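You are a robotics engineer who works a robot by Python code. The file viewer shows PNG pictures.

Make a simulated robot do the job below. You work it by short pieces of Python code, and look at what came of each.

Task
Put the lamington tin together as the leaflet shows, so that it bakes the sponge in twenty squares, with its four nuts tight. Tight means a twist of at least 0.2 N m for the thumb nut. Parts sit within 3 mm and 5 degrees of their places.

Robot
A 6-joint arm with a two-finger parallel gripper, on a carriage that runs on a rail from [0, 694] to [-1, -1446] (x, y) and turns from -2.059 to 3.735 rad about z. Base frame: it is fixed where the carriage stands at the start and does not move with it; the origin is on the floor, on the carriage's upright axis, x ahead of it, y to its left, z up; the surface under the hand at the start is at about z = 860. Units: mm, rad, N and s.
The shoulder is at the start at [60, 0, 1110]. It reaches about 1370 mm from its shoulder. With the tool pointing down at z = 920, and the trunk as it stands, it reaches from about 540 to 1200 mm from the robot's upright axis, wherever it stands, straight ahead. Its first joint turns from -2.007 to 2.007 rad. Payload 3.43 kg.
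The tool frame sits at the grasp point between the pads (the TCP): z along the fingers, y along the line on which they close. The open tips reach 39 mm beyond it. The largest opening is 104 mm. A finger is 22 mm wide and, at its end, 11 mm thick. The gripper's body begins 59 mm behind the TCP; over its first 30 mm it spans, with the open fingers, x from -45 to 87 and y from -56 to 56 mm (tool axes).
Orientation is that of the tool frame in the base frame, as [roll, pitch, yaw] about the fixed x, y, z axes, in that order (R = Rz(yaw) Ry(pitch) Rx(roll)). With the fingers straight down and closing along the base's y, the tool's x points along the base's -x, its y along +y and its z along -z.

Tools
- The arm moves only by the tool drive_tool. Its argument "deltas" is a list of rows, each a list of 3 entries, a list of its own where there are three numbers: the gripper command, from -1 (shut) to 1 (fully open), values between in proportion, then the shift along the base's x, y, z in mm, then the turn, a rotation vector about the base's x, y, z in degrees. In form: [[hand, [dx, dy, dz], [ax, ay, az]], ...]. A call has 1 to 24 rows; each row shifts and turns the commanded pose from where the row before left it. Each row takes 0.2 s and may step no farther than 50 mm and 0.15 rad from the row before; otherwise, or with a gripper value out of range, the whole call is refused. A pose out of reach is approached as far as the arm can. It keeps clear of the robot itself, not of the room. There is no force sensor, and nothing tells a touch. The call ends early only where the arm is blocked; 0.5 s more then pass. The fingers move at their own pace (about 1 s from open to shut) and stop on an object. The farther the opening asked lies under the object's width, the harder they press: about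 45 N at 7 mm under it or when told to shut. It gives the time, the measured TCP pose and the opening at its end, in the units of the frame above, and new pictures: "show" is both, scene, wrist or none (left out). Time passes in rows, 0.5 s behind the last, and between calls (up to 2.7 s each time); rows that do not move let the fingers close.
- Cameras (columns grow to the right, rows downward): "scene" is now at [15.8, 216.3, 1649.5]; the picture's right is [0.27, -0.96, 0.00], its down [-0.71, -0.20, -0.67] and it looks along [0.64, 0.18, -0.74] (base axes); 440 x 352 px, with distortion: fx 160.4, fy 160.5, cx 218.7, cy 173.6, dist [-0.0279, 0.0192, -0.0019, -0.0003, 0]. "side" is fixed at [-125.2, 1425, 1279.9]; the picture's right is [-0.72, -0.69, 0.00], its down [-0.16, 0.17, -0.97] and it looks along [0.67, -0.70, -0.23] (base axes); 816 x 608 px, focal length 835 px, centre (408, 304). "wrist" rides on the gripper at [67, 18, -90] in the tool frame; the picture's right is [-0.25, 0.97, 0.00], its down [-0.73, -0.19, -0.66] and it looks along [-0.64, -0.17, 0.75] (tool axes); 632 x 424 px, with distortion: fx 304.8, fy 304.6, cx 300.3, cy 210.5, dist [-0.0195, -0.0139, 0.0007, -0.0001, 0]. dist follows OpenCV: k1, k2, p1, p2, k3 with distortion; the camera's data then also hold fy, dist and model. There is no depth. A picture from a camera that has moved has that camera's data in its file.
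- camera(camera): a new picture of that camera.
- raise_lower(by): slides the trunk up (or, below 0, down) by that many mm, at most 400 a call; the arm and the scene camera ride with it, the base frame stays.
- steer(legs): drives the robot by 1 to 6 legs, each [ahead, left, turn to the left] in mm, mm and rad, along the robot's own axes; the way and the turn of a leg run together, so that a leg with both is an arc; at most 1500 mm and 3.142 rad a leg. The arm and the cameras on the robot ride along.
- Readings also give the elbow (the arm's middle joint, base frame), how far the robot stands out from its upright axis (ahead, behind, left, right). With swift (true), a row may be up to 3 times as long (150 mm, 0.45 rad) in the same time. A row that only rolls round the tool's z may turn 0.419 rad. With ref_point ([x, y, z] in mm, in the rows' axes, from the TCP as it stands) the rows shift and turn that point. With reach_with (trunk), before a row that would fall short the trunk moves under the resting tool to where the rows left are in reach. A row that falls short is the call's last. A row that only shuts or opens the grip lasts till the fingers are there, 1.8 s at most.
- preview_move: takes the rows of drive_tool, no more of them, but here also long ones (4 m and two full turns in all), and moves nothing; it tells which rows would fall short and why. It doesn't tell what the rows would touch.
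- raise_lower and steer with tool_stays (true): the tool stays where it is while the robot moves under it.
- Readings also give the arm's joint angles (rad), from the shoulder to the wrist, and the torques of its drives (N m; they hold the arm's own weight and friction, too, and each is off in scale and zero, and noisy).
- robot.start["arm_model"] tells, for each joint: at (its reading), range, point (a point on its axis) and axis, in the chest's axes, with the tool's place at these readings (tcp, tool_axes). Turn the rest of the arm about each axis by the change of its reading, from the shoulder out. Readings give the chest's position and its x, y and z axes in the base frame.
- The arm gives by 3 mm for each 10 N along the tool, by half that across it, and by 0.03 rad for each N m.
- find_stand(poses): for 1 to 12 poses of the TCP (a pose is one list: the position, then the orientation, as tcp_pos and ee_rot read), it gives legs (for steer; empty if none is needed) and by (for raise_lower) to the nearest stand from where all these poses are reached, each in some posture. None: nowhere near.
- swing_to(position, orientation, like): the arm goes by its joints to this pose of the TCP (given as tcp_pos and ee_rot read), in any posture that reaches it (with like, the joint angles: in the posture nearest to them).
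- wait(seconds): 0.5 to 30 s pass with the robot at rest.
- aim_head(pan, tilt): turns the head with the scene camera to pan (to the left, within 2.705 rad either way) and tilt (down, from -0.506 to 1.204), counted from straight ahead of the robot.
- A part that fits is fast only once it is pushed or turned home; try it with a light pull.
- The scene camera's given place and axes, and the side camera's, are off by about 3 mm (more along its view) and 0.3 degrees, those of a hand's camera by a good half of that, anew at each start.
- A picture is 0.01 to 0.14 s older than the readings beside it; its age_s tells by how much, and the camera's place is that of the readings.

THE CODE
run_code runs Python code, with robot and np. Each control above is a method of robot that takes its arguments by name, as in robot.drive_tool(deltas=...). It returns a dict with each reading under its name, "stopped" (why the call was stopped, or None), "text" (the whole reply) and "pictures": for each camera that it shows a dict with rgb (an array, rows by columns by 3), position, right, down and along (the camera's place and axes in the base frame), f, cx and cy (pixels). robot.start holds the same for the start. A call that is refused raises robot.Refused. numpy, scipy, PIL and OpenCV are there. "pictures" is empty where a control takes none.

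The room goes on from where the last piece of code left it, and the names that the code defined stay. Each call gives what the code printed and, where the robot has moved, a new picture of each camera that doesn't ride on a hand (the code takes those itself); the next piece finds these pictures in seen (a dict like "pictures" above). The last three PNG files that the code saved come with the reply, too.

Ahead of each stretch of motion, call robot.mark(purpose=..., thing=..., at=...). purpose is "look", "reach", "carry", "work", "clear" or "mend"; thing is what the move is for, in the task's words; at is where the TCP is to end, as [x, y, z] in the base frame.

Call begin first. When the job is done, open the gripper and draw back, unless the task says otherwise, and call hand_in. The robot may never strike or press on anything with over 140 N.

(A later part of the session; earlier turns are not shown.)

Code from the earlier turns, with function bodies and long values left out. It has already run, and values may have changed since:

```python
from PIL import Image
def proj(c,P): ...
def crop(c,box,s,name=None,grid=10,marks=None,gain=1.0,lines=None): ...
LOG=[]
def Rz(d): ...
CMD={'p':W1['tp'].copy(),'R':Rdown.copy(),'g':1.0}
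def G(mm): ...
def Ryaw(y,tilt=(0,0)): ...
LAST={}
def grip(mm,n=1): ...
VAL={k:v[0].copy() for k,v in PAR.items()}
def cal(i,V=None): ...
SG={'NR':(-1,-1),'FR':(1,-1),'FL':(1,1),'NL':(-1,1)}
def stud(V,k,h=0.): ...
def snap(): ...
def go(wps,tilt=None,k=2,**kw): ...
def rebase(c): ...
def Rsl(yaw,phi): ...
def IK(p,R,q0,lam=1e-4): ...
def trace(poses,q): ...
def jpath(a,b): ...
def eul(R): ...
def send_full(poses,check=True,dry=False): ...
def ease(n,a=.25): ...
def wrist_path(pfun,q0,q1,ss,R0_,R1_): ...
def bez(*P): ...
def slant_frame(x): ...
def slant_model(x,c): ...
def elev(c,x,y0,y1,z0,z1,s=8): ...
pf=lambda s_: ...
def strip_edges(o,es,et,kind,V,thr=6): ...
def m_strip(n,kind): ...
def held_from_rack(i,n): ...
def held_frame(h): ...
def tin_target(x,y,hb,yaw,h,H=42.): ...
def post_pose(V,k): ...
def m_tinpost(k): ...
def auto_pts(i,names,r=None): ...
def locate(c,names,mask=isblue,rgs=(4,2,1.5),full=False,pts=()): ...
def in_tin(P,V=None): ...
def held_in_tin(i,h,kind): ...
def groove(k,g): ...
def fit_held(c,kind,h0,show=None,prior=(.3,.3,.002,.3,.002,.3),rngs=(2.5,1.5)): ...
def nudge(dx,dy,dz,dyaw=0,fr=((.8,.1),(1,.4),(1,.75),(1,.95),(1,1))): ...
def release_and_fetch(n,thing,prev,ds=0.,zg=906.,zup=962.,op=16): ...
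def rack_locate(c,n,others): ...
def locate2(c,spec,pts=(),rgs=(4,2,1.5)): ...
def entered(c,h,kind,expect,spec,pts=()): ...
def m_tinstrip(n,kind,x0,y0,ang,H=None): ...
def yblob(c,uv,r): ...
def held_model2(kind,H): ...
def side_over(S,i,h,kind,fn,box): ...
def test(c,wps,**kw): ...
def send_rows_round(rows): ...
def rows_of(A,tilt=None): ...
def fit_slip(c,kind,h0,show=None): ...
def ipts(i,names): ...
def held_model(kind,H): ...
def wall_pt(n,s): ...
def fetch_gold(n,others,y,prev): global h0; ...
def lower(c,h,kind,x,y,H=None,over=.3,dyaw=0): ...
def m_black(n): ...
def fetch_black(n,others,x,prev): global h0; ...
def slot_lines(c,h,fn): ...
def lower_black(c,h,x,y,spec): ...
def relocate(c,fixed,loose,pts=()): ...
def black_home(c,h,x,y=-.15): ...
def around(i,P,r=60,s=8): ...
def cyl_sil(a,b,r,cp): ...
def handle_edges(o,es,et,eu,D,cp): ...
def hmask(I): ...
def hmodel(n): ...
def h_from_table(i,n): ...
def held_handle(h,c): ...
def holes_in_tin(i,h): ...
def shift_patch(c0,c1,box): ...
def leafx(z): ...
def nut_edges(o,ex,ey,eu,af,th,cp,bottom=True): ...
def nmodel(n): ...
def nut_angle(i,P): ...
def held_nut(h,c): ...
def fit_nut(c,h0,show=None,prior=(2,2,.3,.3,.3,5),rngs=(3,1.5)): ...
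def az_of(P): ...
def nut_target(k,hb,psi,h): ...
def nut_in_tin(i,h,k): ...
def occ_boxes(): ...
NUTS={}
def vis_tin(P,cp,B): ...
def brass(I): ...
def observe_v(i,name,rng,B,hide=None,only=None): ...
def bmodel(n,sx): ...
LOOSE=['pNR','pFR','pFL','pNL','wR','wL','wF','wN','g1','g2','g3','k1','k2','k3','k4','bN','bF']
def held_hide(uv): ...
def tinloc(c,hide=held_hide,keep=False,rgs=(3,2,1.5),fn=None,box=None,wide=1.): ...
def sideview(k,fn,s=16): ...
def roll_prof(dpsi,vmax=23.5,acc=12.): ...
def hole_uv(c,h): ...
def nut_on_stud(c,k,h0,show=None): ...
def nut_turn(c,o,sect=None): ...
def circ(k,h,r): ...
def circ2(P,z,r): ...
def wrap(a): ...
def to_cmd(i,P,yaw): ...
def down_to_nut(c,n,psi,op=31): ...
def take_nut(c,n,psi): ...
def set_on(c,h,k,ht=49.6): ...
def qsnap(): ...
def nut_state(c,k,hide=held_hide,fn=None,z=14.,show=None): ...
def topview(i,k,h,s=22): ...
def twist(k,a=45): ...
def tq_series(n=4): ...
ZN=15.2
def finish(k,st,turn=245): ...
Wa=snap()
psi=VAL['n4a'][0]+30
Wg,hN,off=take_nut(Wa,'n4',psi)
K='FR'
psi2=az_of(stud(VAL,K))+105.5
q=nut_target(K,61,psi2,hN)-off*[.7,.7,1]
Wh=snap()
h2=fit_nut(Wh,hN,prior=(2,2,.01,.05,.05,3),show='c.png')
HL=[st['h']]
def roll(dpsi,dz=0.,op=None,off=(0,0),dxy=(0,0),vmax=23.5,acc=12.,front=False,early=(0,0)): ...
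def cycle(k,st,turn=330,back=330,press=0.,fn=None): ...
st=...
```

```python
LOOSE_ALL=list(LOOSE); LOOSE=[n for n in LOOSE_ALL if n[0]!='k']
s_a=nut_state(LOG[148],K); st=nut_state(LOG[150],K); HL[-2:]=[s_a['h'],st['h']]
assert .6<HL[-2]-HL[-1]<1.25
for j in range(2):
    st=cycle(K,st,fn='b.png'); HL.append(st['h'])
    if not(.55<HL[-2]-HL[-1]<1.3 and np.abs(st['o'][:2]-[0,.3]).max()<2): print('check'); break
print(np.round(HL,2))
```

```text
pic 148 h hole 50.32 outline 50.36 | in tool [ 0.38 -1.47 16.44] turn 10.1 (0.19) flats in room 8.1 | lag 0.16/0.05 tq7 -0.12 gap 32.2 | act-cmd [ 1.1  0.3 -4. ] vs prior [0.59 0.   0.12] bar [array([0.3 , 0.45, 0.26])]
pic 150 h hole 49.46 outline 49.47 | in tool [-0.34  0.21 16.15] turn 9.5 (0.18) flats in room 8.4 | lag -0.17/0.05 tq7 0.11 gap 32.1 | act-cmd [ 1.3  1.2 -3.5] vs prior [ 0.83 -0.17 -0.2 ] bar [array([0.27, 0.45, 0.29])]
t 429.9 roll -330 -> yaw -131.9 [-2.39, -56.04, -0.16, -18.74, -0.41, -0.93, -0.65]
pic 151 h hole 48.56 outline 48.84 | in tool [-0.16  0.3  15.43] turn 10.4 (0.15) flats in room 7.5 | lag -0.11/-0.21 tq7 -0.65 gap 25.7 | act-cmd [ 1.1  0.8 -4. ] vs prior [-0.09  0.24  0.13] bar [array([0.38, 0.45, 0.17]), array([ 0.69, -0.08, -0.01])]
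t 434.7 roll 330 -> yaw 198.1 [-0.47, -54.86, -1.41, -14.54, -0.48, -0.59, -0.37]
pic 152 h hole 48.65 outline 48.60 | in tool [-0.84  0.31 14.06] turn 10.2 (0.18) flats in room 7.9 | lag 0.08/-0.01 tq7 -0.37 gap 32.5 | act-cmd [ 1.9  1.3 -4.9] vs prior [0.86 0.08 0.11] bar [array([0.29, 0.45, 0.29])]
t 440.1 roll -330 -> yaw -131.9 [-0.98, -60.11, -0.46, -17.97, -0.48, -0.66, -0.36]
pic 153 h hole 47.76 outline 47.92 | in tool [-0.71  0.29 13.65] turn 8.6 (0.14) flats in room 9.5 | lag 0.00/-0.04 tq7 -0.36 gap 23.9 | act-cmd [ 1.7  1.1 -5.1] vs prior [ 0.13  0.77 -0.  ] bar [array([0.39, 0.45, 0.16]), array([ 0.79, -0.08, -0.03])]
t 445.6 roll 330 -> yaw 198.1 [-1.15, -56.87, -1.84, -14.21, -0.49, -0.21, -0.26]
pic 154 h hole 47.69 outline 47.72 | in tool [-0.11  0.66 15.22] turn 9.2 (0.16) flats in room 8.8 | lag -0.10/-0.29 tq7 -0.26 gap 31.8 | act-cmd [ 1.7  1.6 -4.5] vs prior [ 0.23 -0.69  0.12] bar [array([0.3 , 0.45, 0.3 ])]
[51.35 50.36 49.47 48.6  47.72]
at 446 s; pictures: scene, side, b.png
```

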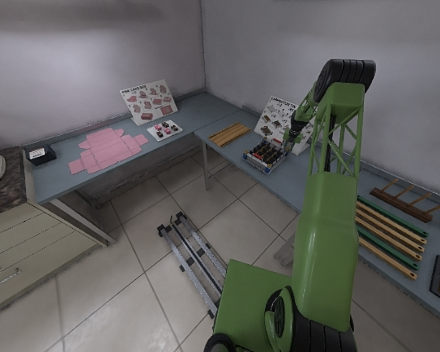

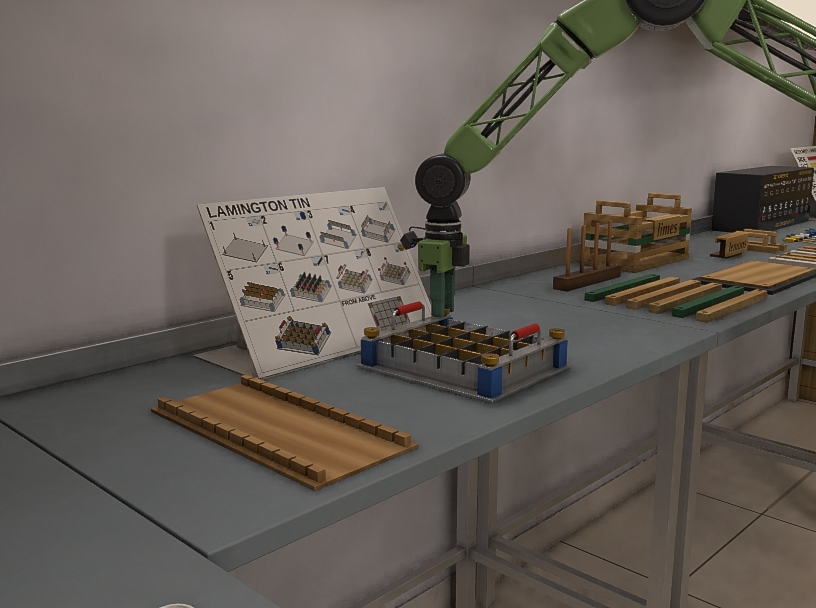

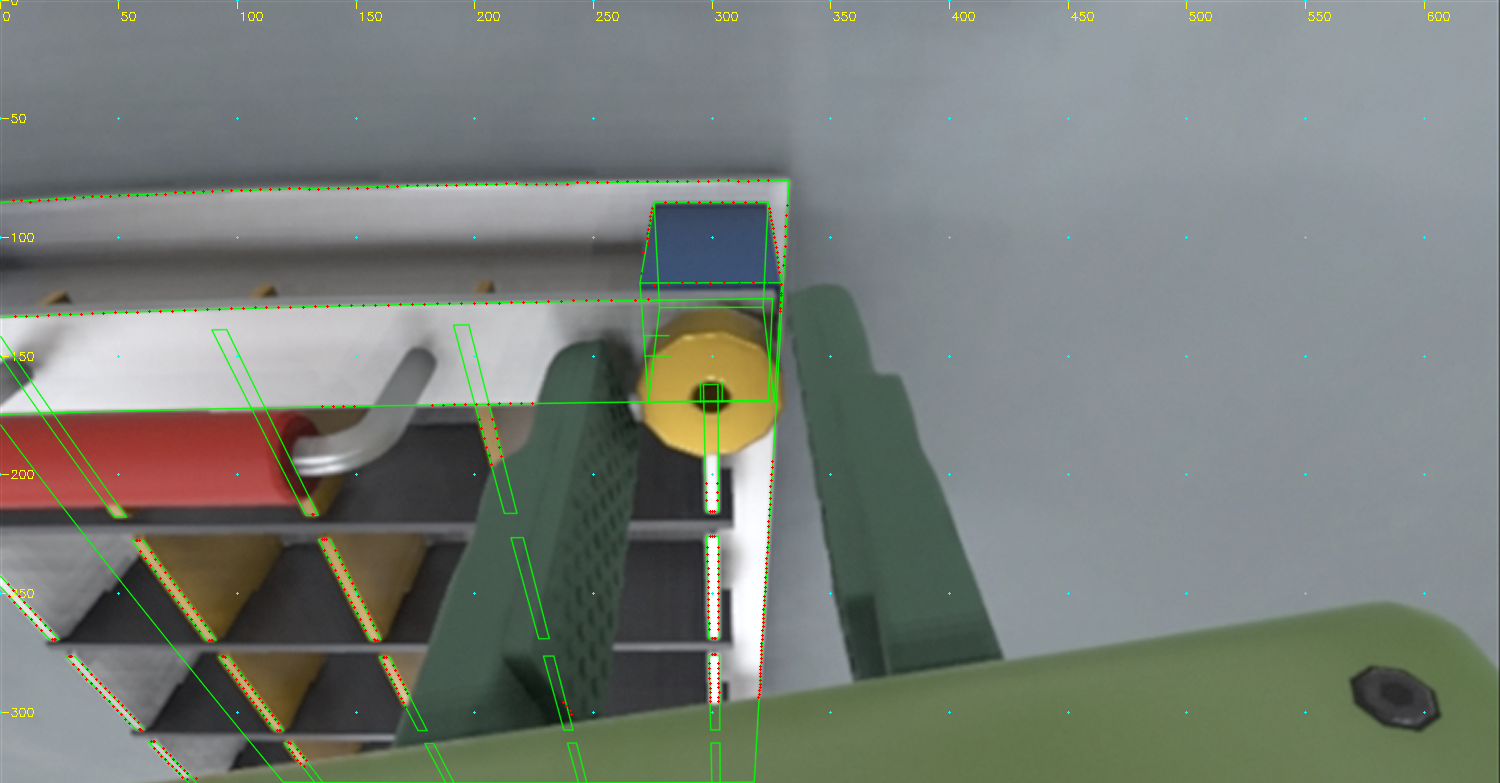

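```python
sa,sb=finish(K,st)
```

```text
t 449.6 roll -245 -> yaw -46.9 [3.05, -56.68, -0.92, -13.06, -0.31, 0.03, 0.58]
pic 155 h hole 47.36 outline 46.35 | in tool [-1.79  0.3  16.03] turn -11.2 (0.13) flats in room 25.4 | lag 1.11/0.96 tq7 0.58 gap 24.9 | act-cmd [ 0.4  2.  -4.7] vs prior [0.18 0.19 0.11] bar [array([0.57, 0.45, 0.07])]
t 450.9 roll -45 -> yaw -91.9 [-1.3, -55.63, -1.08, -13.17, 0.0, -0.08, 0.17]
pic 156 h hole 47.31 outline 46.91 | in tool [-0.17 -0.24 15.53] turn 4.0 (0.15) flats in room 25.3 | lag 1.21/0.98 tq7 0.17 gap 24.3 | act-cmd [ 1.7  1.3 -4.6] vs prior [0.71 0.5  0.17] bar [array([0.53, 0.45, 0.25])]
nut turned in the room by -0.1 (mod 30) during the last 45 deg
at 451 s; pictures: scene, side, a.png, b.png, c.png
```

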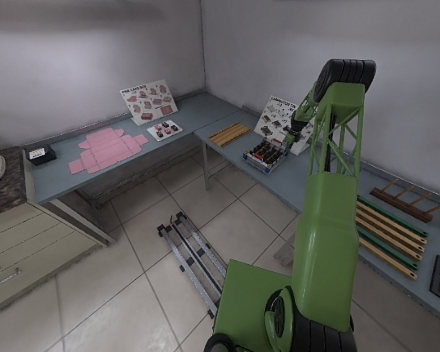

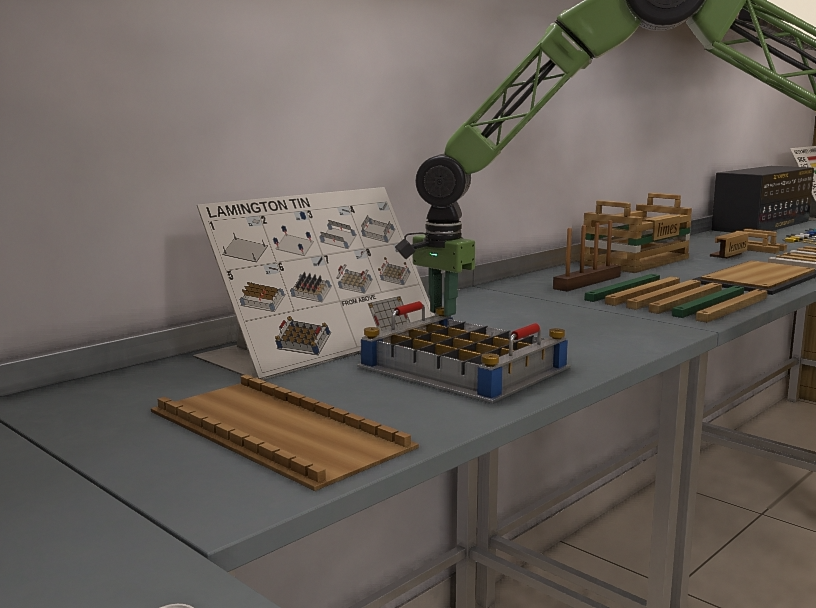

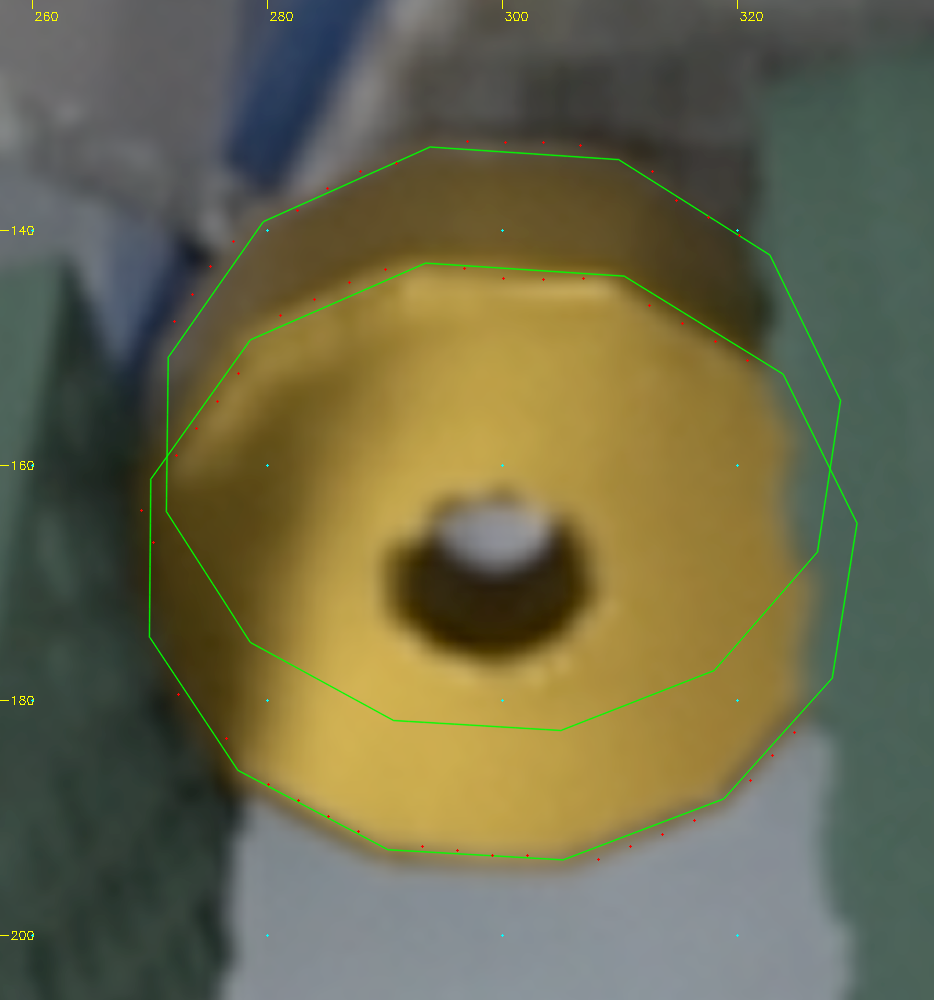

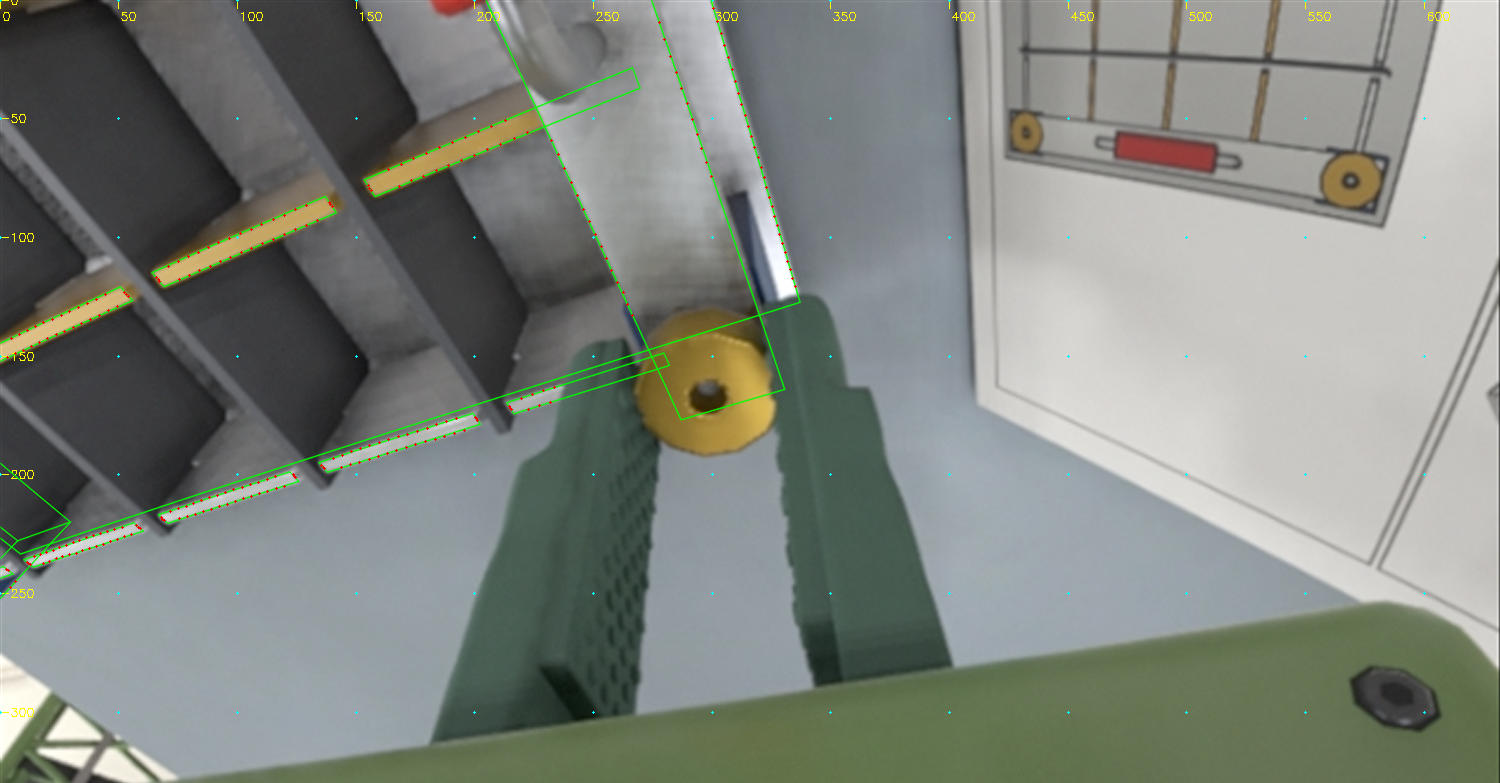

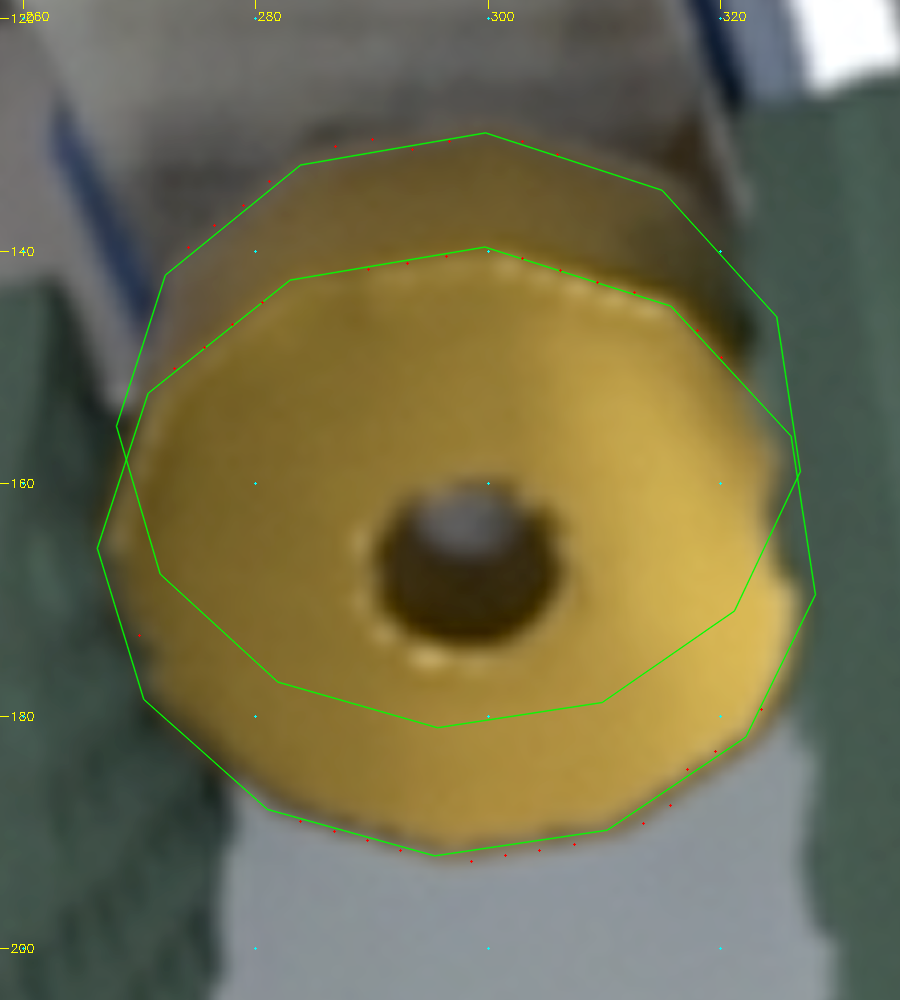

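```python
NUTS['FR']=(49.5,59.); LOOSE=list(LOOSE_ALL)
robot.mark(purpose='clear',thing='thumb nut',at=[700,500,1130])
grip(33)
go([(CMD['p'][0],CMD['p'][1],1020,CMD['yaw'],36,28),(700,500,1135,CMD['yaw'],104)],rad=40)
Wf=snap()
Image.fromarray(crop(Wf,(60,0,560,300),3,None,0,gain=1.3)).save('a.png')
tinloc(Wf,hide=None,fn='b.png',box=(110,0,510,260)); print({k:np.round(v,2).tolist() for k,v in tinloc.parts.items()})
SS=[robot.camera(camera='side')['pictures']['side'] for _ in range(4)]; avg=dict(SS[0]); avg['rgb']=np.mean([s_['rgb'] for s_ in SS],0).astype(np.uint8)
Image.fromarray(crop(avg,(345,280,585,410),6,None,0,gain=1.3)).save('c.png')
```

```text
1 rows; cmd [844.06 332.77 945.64] yaw -91.95
t 451.4 tcp [844.3, 335.1, 941.1] yaw -91.99 tilt [-0.11  0.04  0.  ] gap 33.3 stop None tq [-1.8, -55.64, -0.49, -15.34, -0.49, -0.51, -0.31]
12 rows; cmd [ 700.  500. 1135.] yaw -91.95
t 454.2 tcp [700.4, 501.8, 1131.8] yaw -92.17 tilt [-0.34  0.05  0.  ] gap 103.9 stop None tq [-0.51, -52.05, -2.57, -16.9, -0.64, -0.39, -0.49]
q [-0.23, 0.801, 0.0, 1.347, -0.005, 0.998, 2.419] FK-cmd [-0.79  1.71 -4.78] -0.29 [-0.35  0.  ]
pic 157 tool by cam [ 700.23  501.77 1130.52] yaw -92.17 tilt [-0.28 -0.04  0.  ]
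{'plate': (50, 0.09), 'pNR': (17, 0.37), 'pNL': (49, 0.18), 'wR': (90, 0.08), 'wL': (102, 0.11), 'g1': (109, 0.11), 'g2': (104, 0.06), 'g3': (137, 0.08), 'k1': (91, 0.19), 'k2': (105, 0.18), 'k3': (84, 0.21), 'k4': (87, 0.14), 'bN': (111, 0.39), 'bF': (51, 0.17)} sd [0.27 0.24 0.18 0.05 0.06 0.03]
actual-cmd [ 0.39  1.48 -4.99 -0.1  -0.34 -0.02] vs prior [ 0.07 -0.31 -1.15 -0.03 -0.03  0.12]
{'pNR': [-0.09, 0.23, 0.3], 'pNL': [-0.07, -0.24, -1.69], 'wR': [0.1, 1.21, -0.1], 'wL': [-0.27, 0.13, 0.04], 'g1': [-0.12, 0.08, 0.14], 'g2': [-0.06, -0.01, 0.18], 'g3': [-0.23, -0.06, 0.13], 'k1': [0.08, 0.53, 0.06], 'k2': [-0.44, 0.2, -0.02], 'k3': [0.76, 0.43, 0.04], 'k4': [0.36, -0.2, 0.17], 'bN': [0.93, -0.08, 0.07], 'bF': [0.26, 0.45, 0.13]}
at 454 s; pictures: scene, side, a.png, b.png, c.png
```

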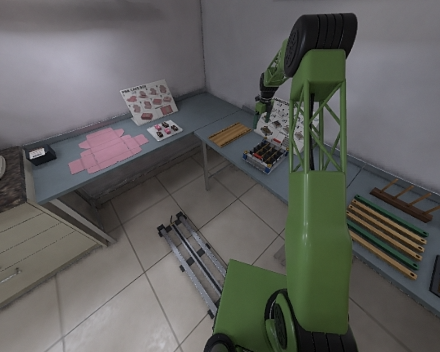

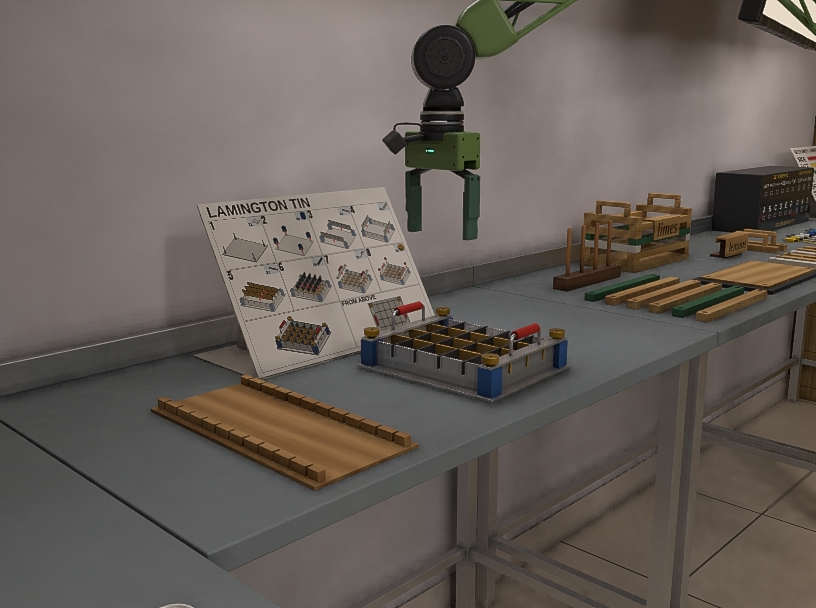

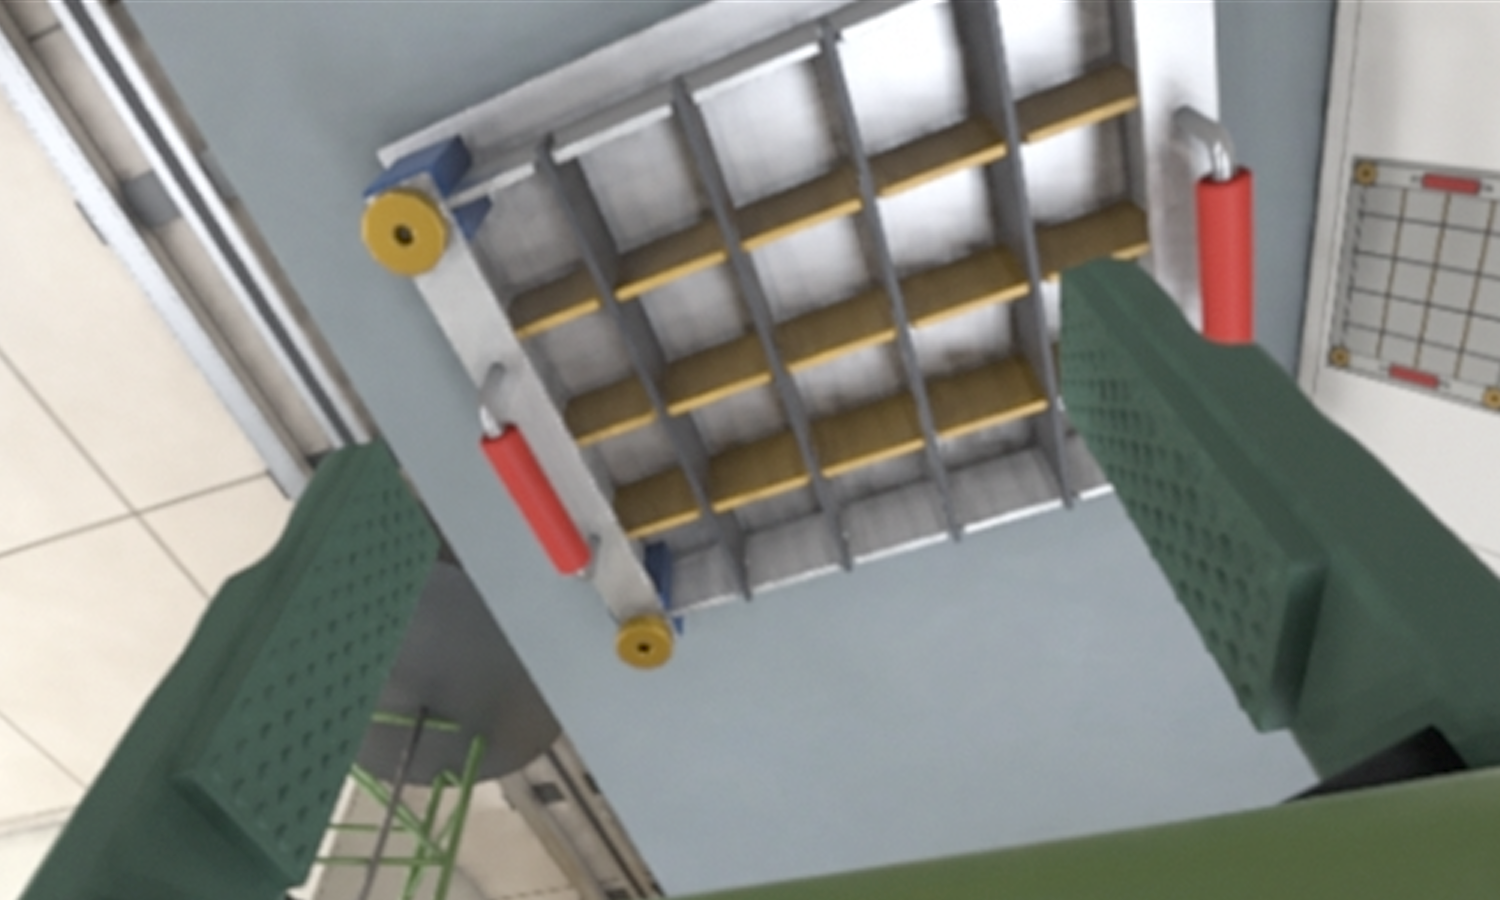

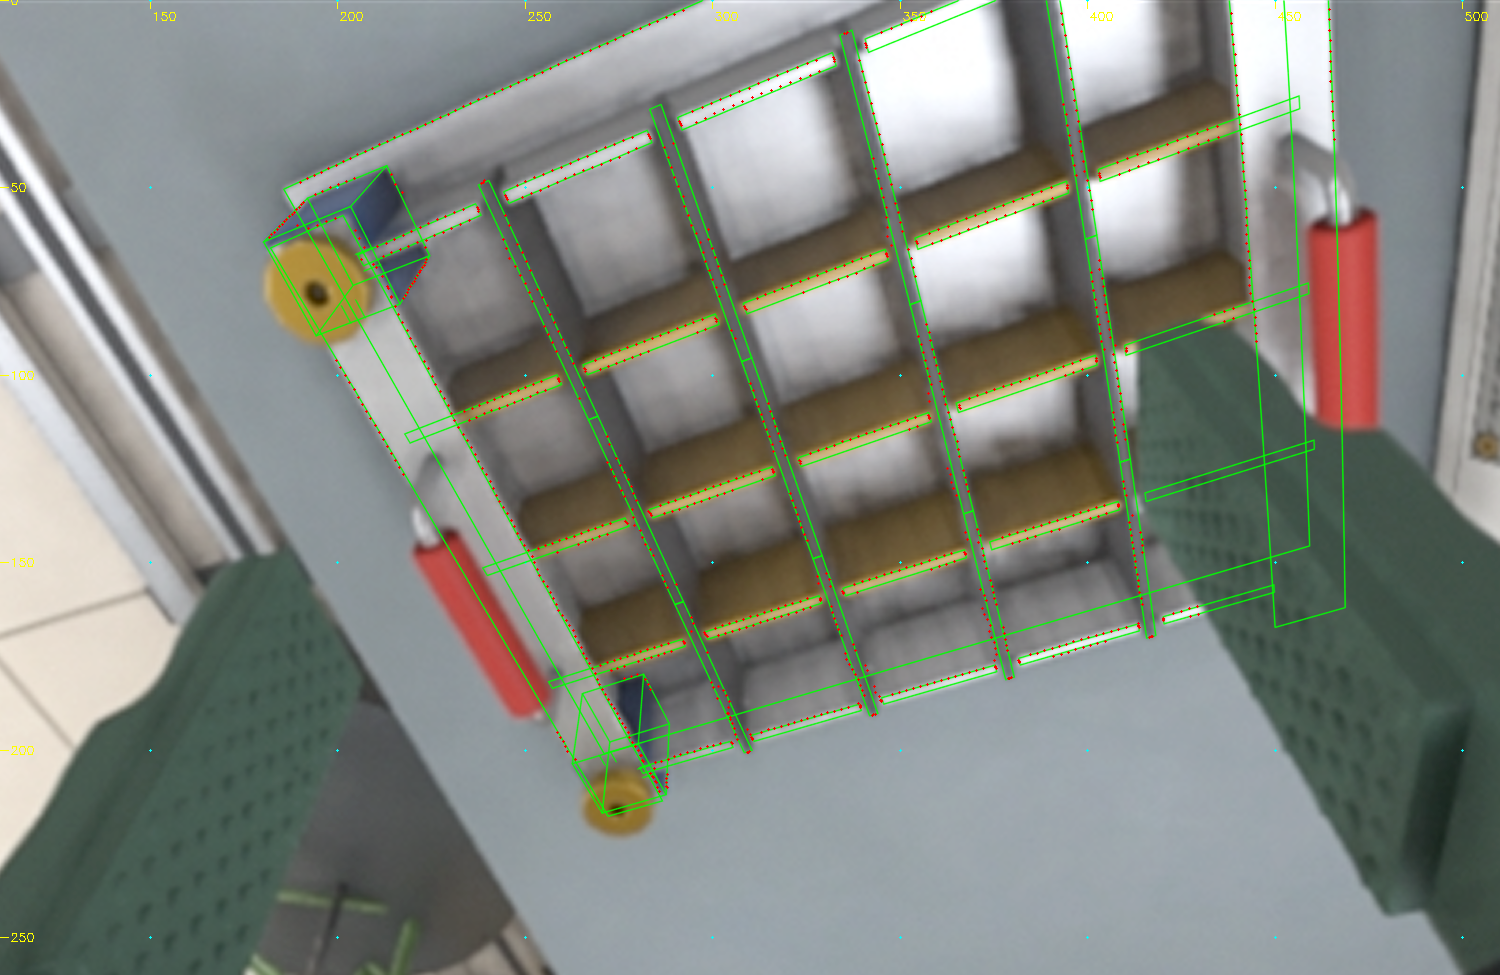

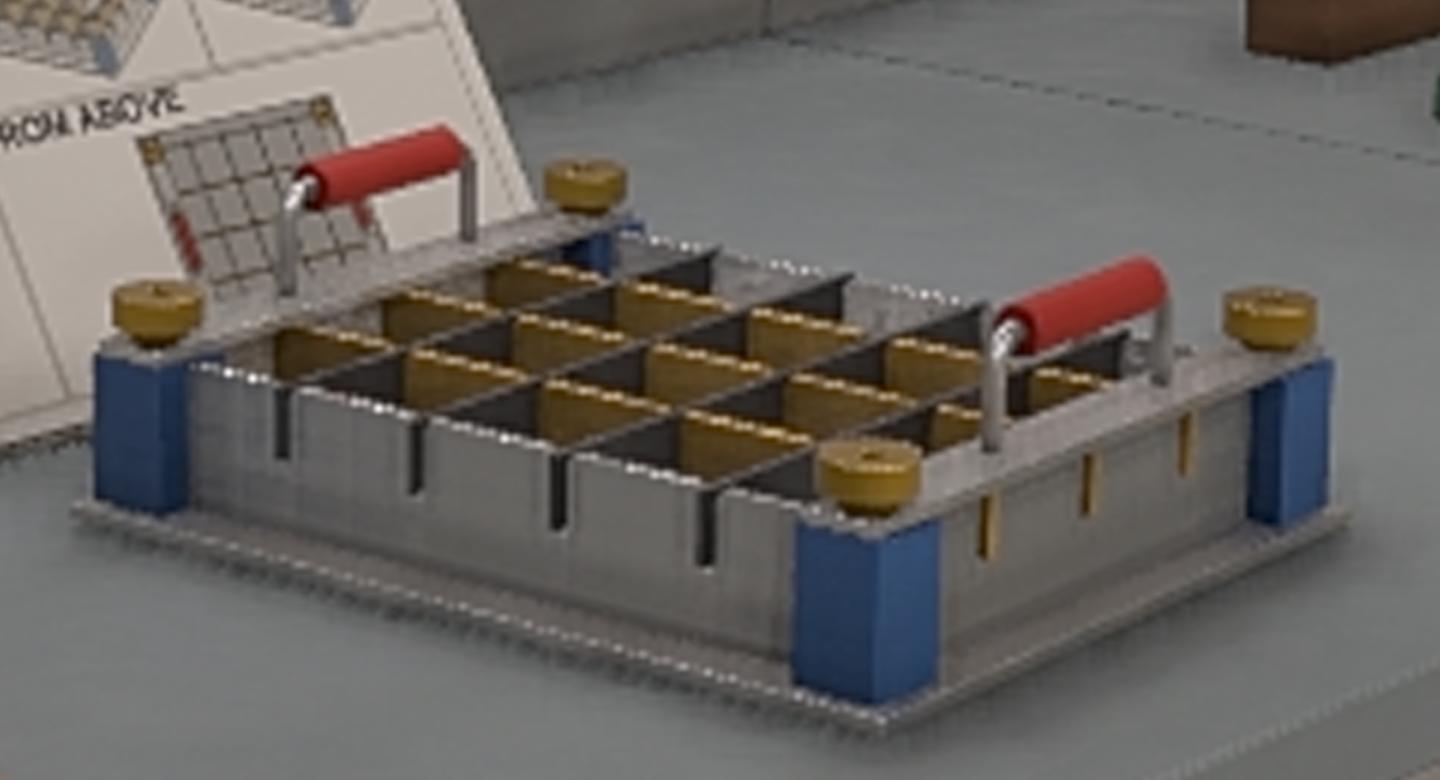

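```python
for k,w in(('NL',1.7),('NR',4.6)):
    P=stud(VAL,k,58.8); print(k,'flats now',np.round(nut_angle(Wf['id'],P),2),'when tightened',w)
for i in(147,149,151,153):
    cc=cal(i); print(i,[(k,proj(cc,stud(VAL,k,59)).round(0)) for k in SG])
print(LAST['r']['text'])
```

```text
NL flats now [ 0.5   0.05 12.65] when tightened 1.7
NR flats now [ 1.8   0.05 12.5 ] when tightened 4.6
147 [('NR', array([166., 364.])), ('FR', array([298., 164.])), ('FL', array([-1000., -1000.])), ('NL', array([-83., 297.]))]
149 [('NR', array([166., 364.])), ('FR', array([298., 162.])), ('FL', array([-1000., -1000.])), ('NL', array([-84., 298.]))]
151 [('NR', array([166., 366.])), ('FR', array([298., 165.])), ('FL', array([-1000., -1000.])), ('NL', array([-83., 300.]))]
153 [('NR', array([165., 370.])), ('FR', array([299., 169.])), ('FL', array([-1000., -1000.])), ('NL', array([-86., 304.]))]
t: 454.2
tcp_pos: [700.4, 501.8, 1131.8]
ee_rot: [-3.141, 0.006, 1.533]
finger_gap: 103.9
joint angles: [-0.23, 0.801, 0.0, 1.347, -0.005, 0.998, 2.419]
joint torques: [-0.51, -52.05, -2.57, -16.9, -0.64, -0.39, -0.49]
elbow: [414.9, 205.3, 1558.1]
joints allow a turn about the tool's z of: [0.524, -5.411]
trunk travel left (down, up): [-725.0, 265.0]
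robot x, y, heading: [1.7, -206.8, 0.578]
stands out: [1053.0, 914.0, 1022.0, 1305.0]
chest position: [-0.5, -207.4, 1109.1]
chest axes: [[0.8388, 0.5444, 0.0001], [-0.5444, 0.8388, -0.0001], [-0.0001, 0.0, 1.0]]
head pan, tilt: [0.278, 0.838]
at 454 s; pictures: none, as the robot has not moved
```

Request:
hand_in()

```text
Handed in.
```

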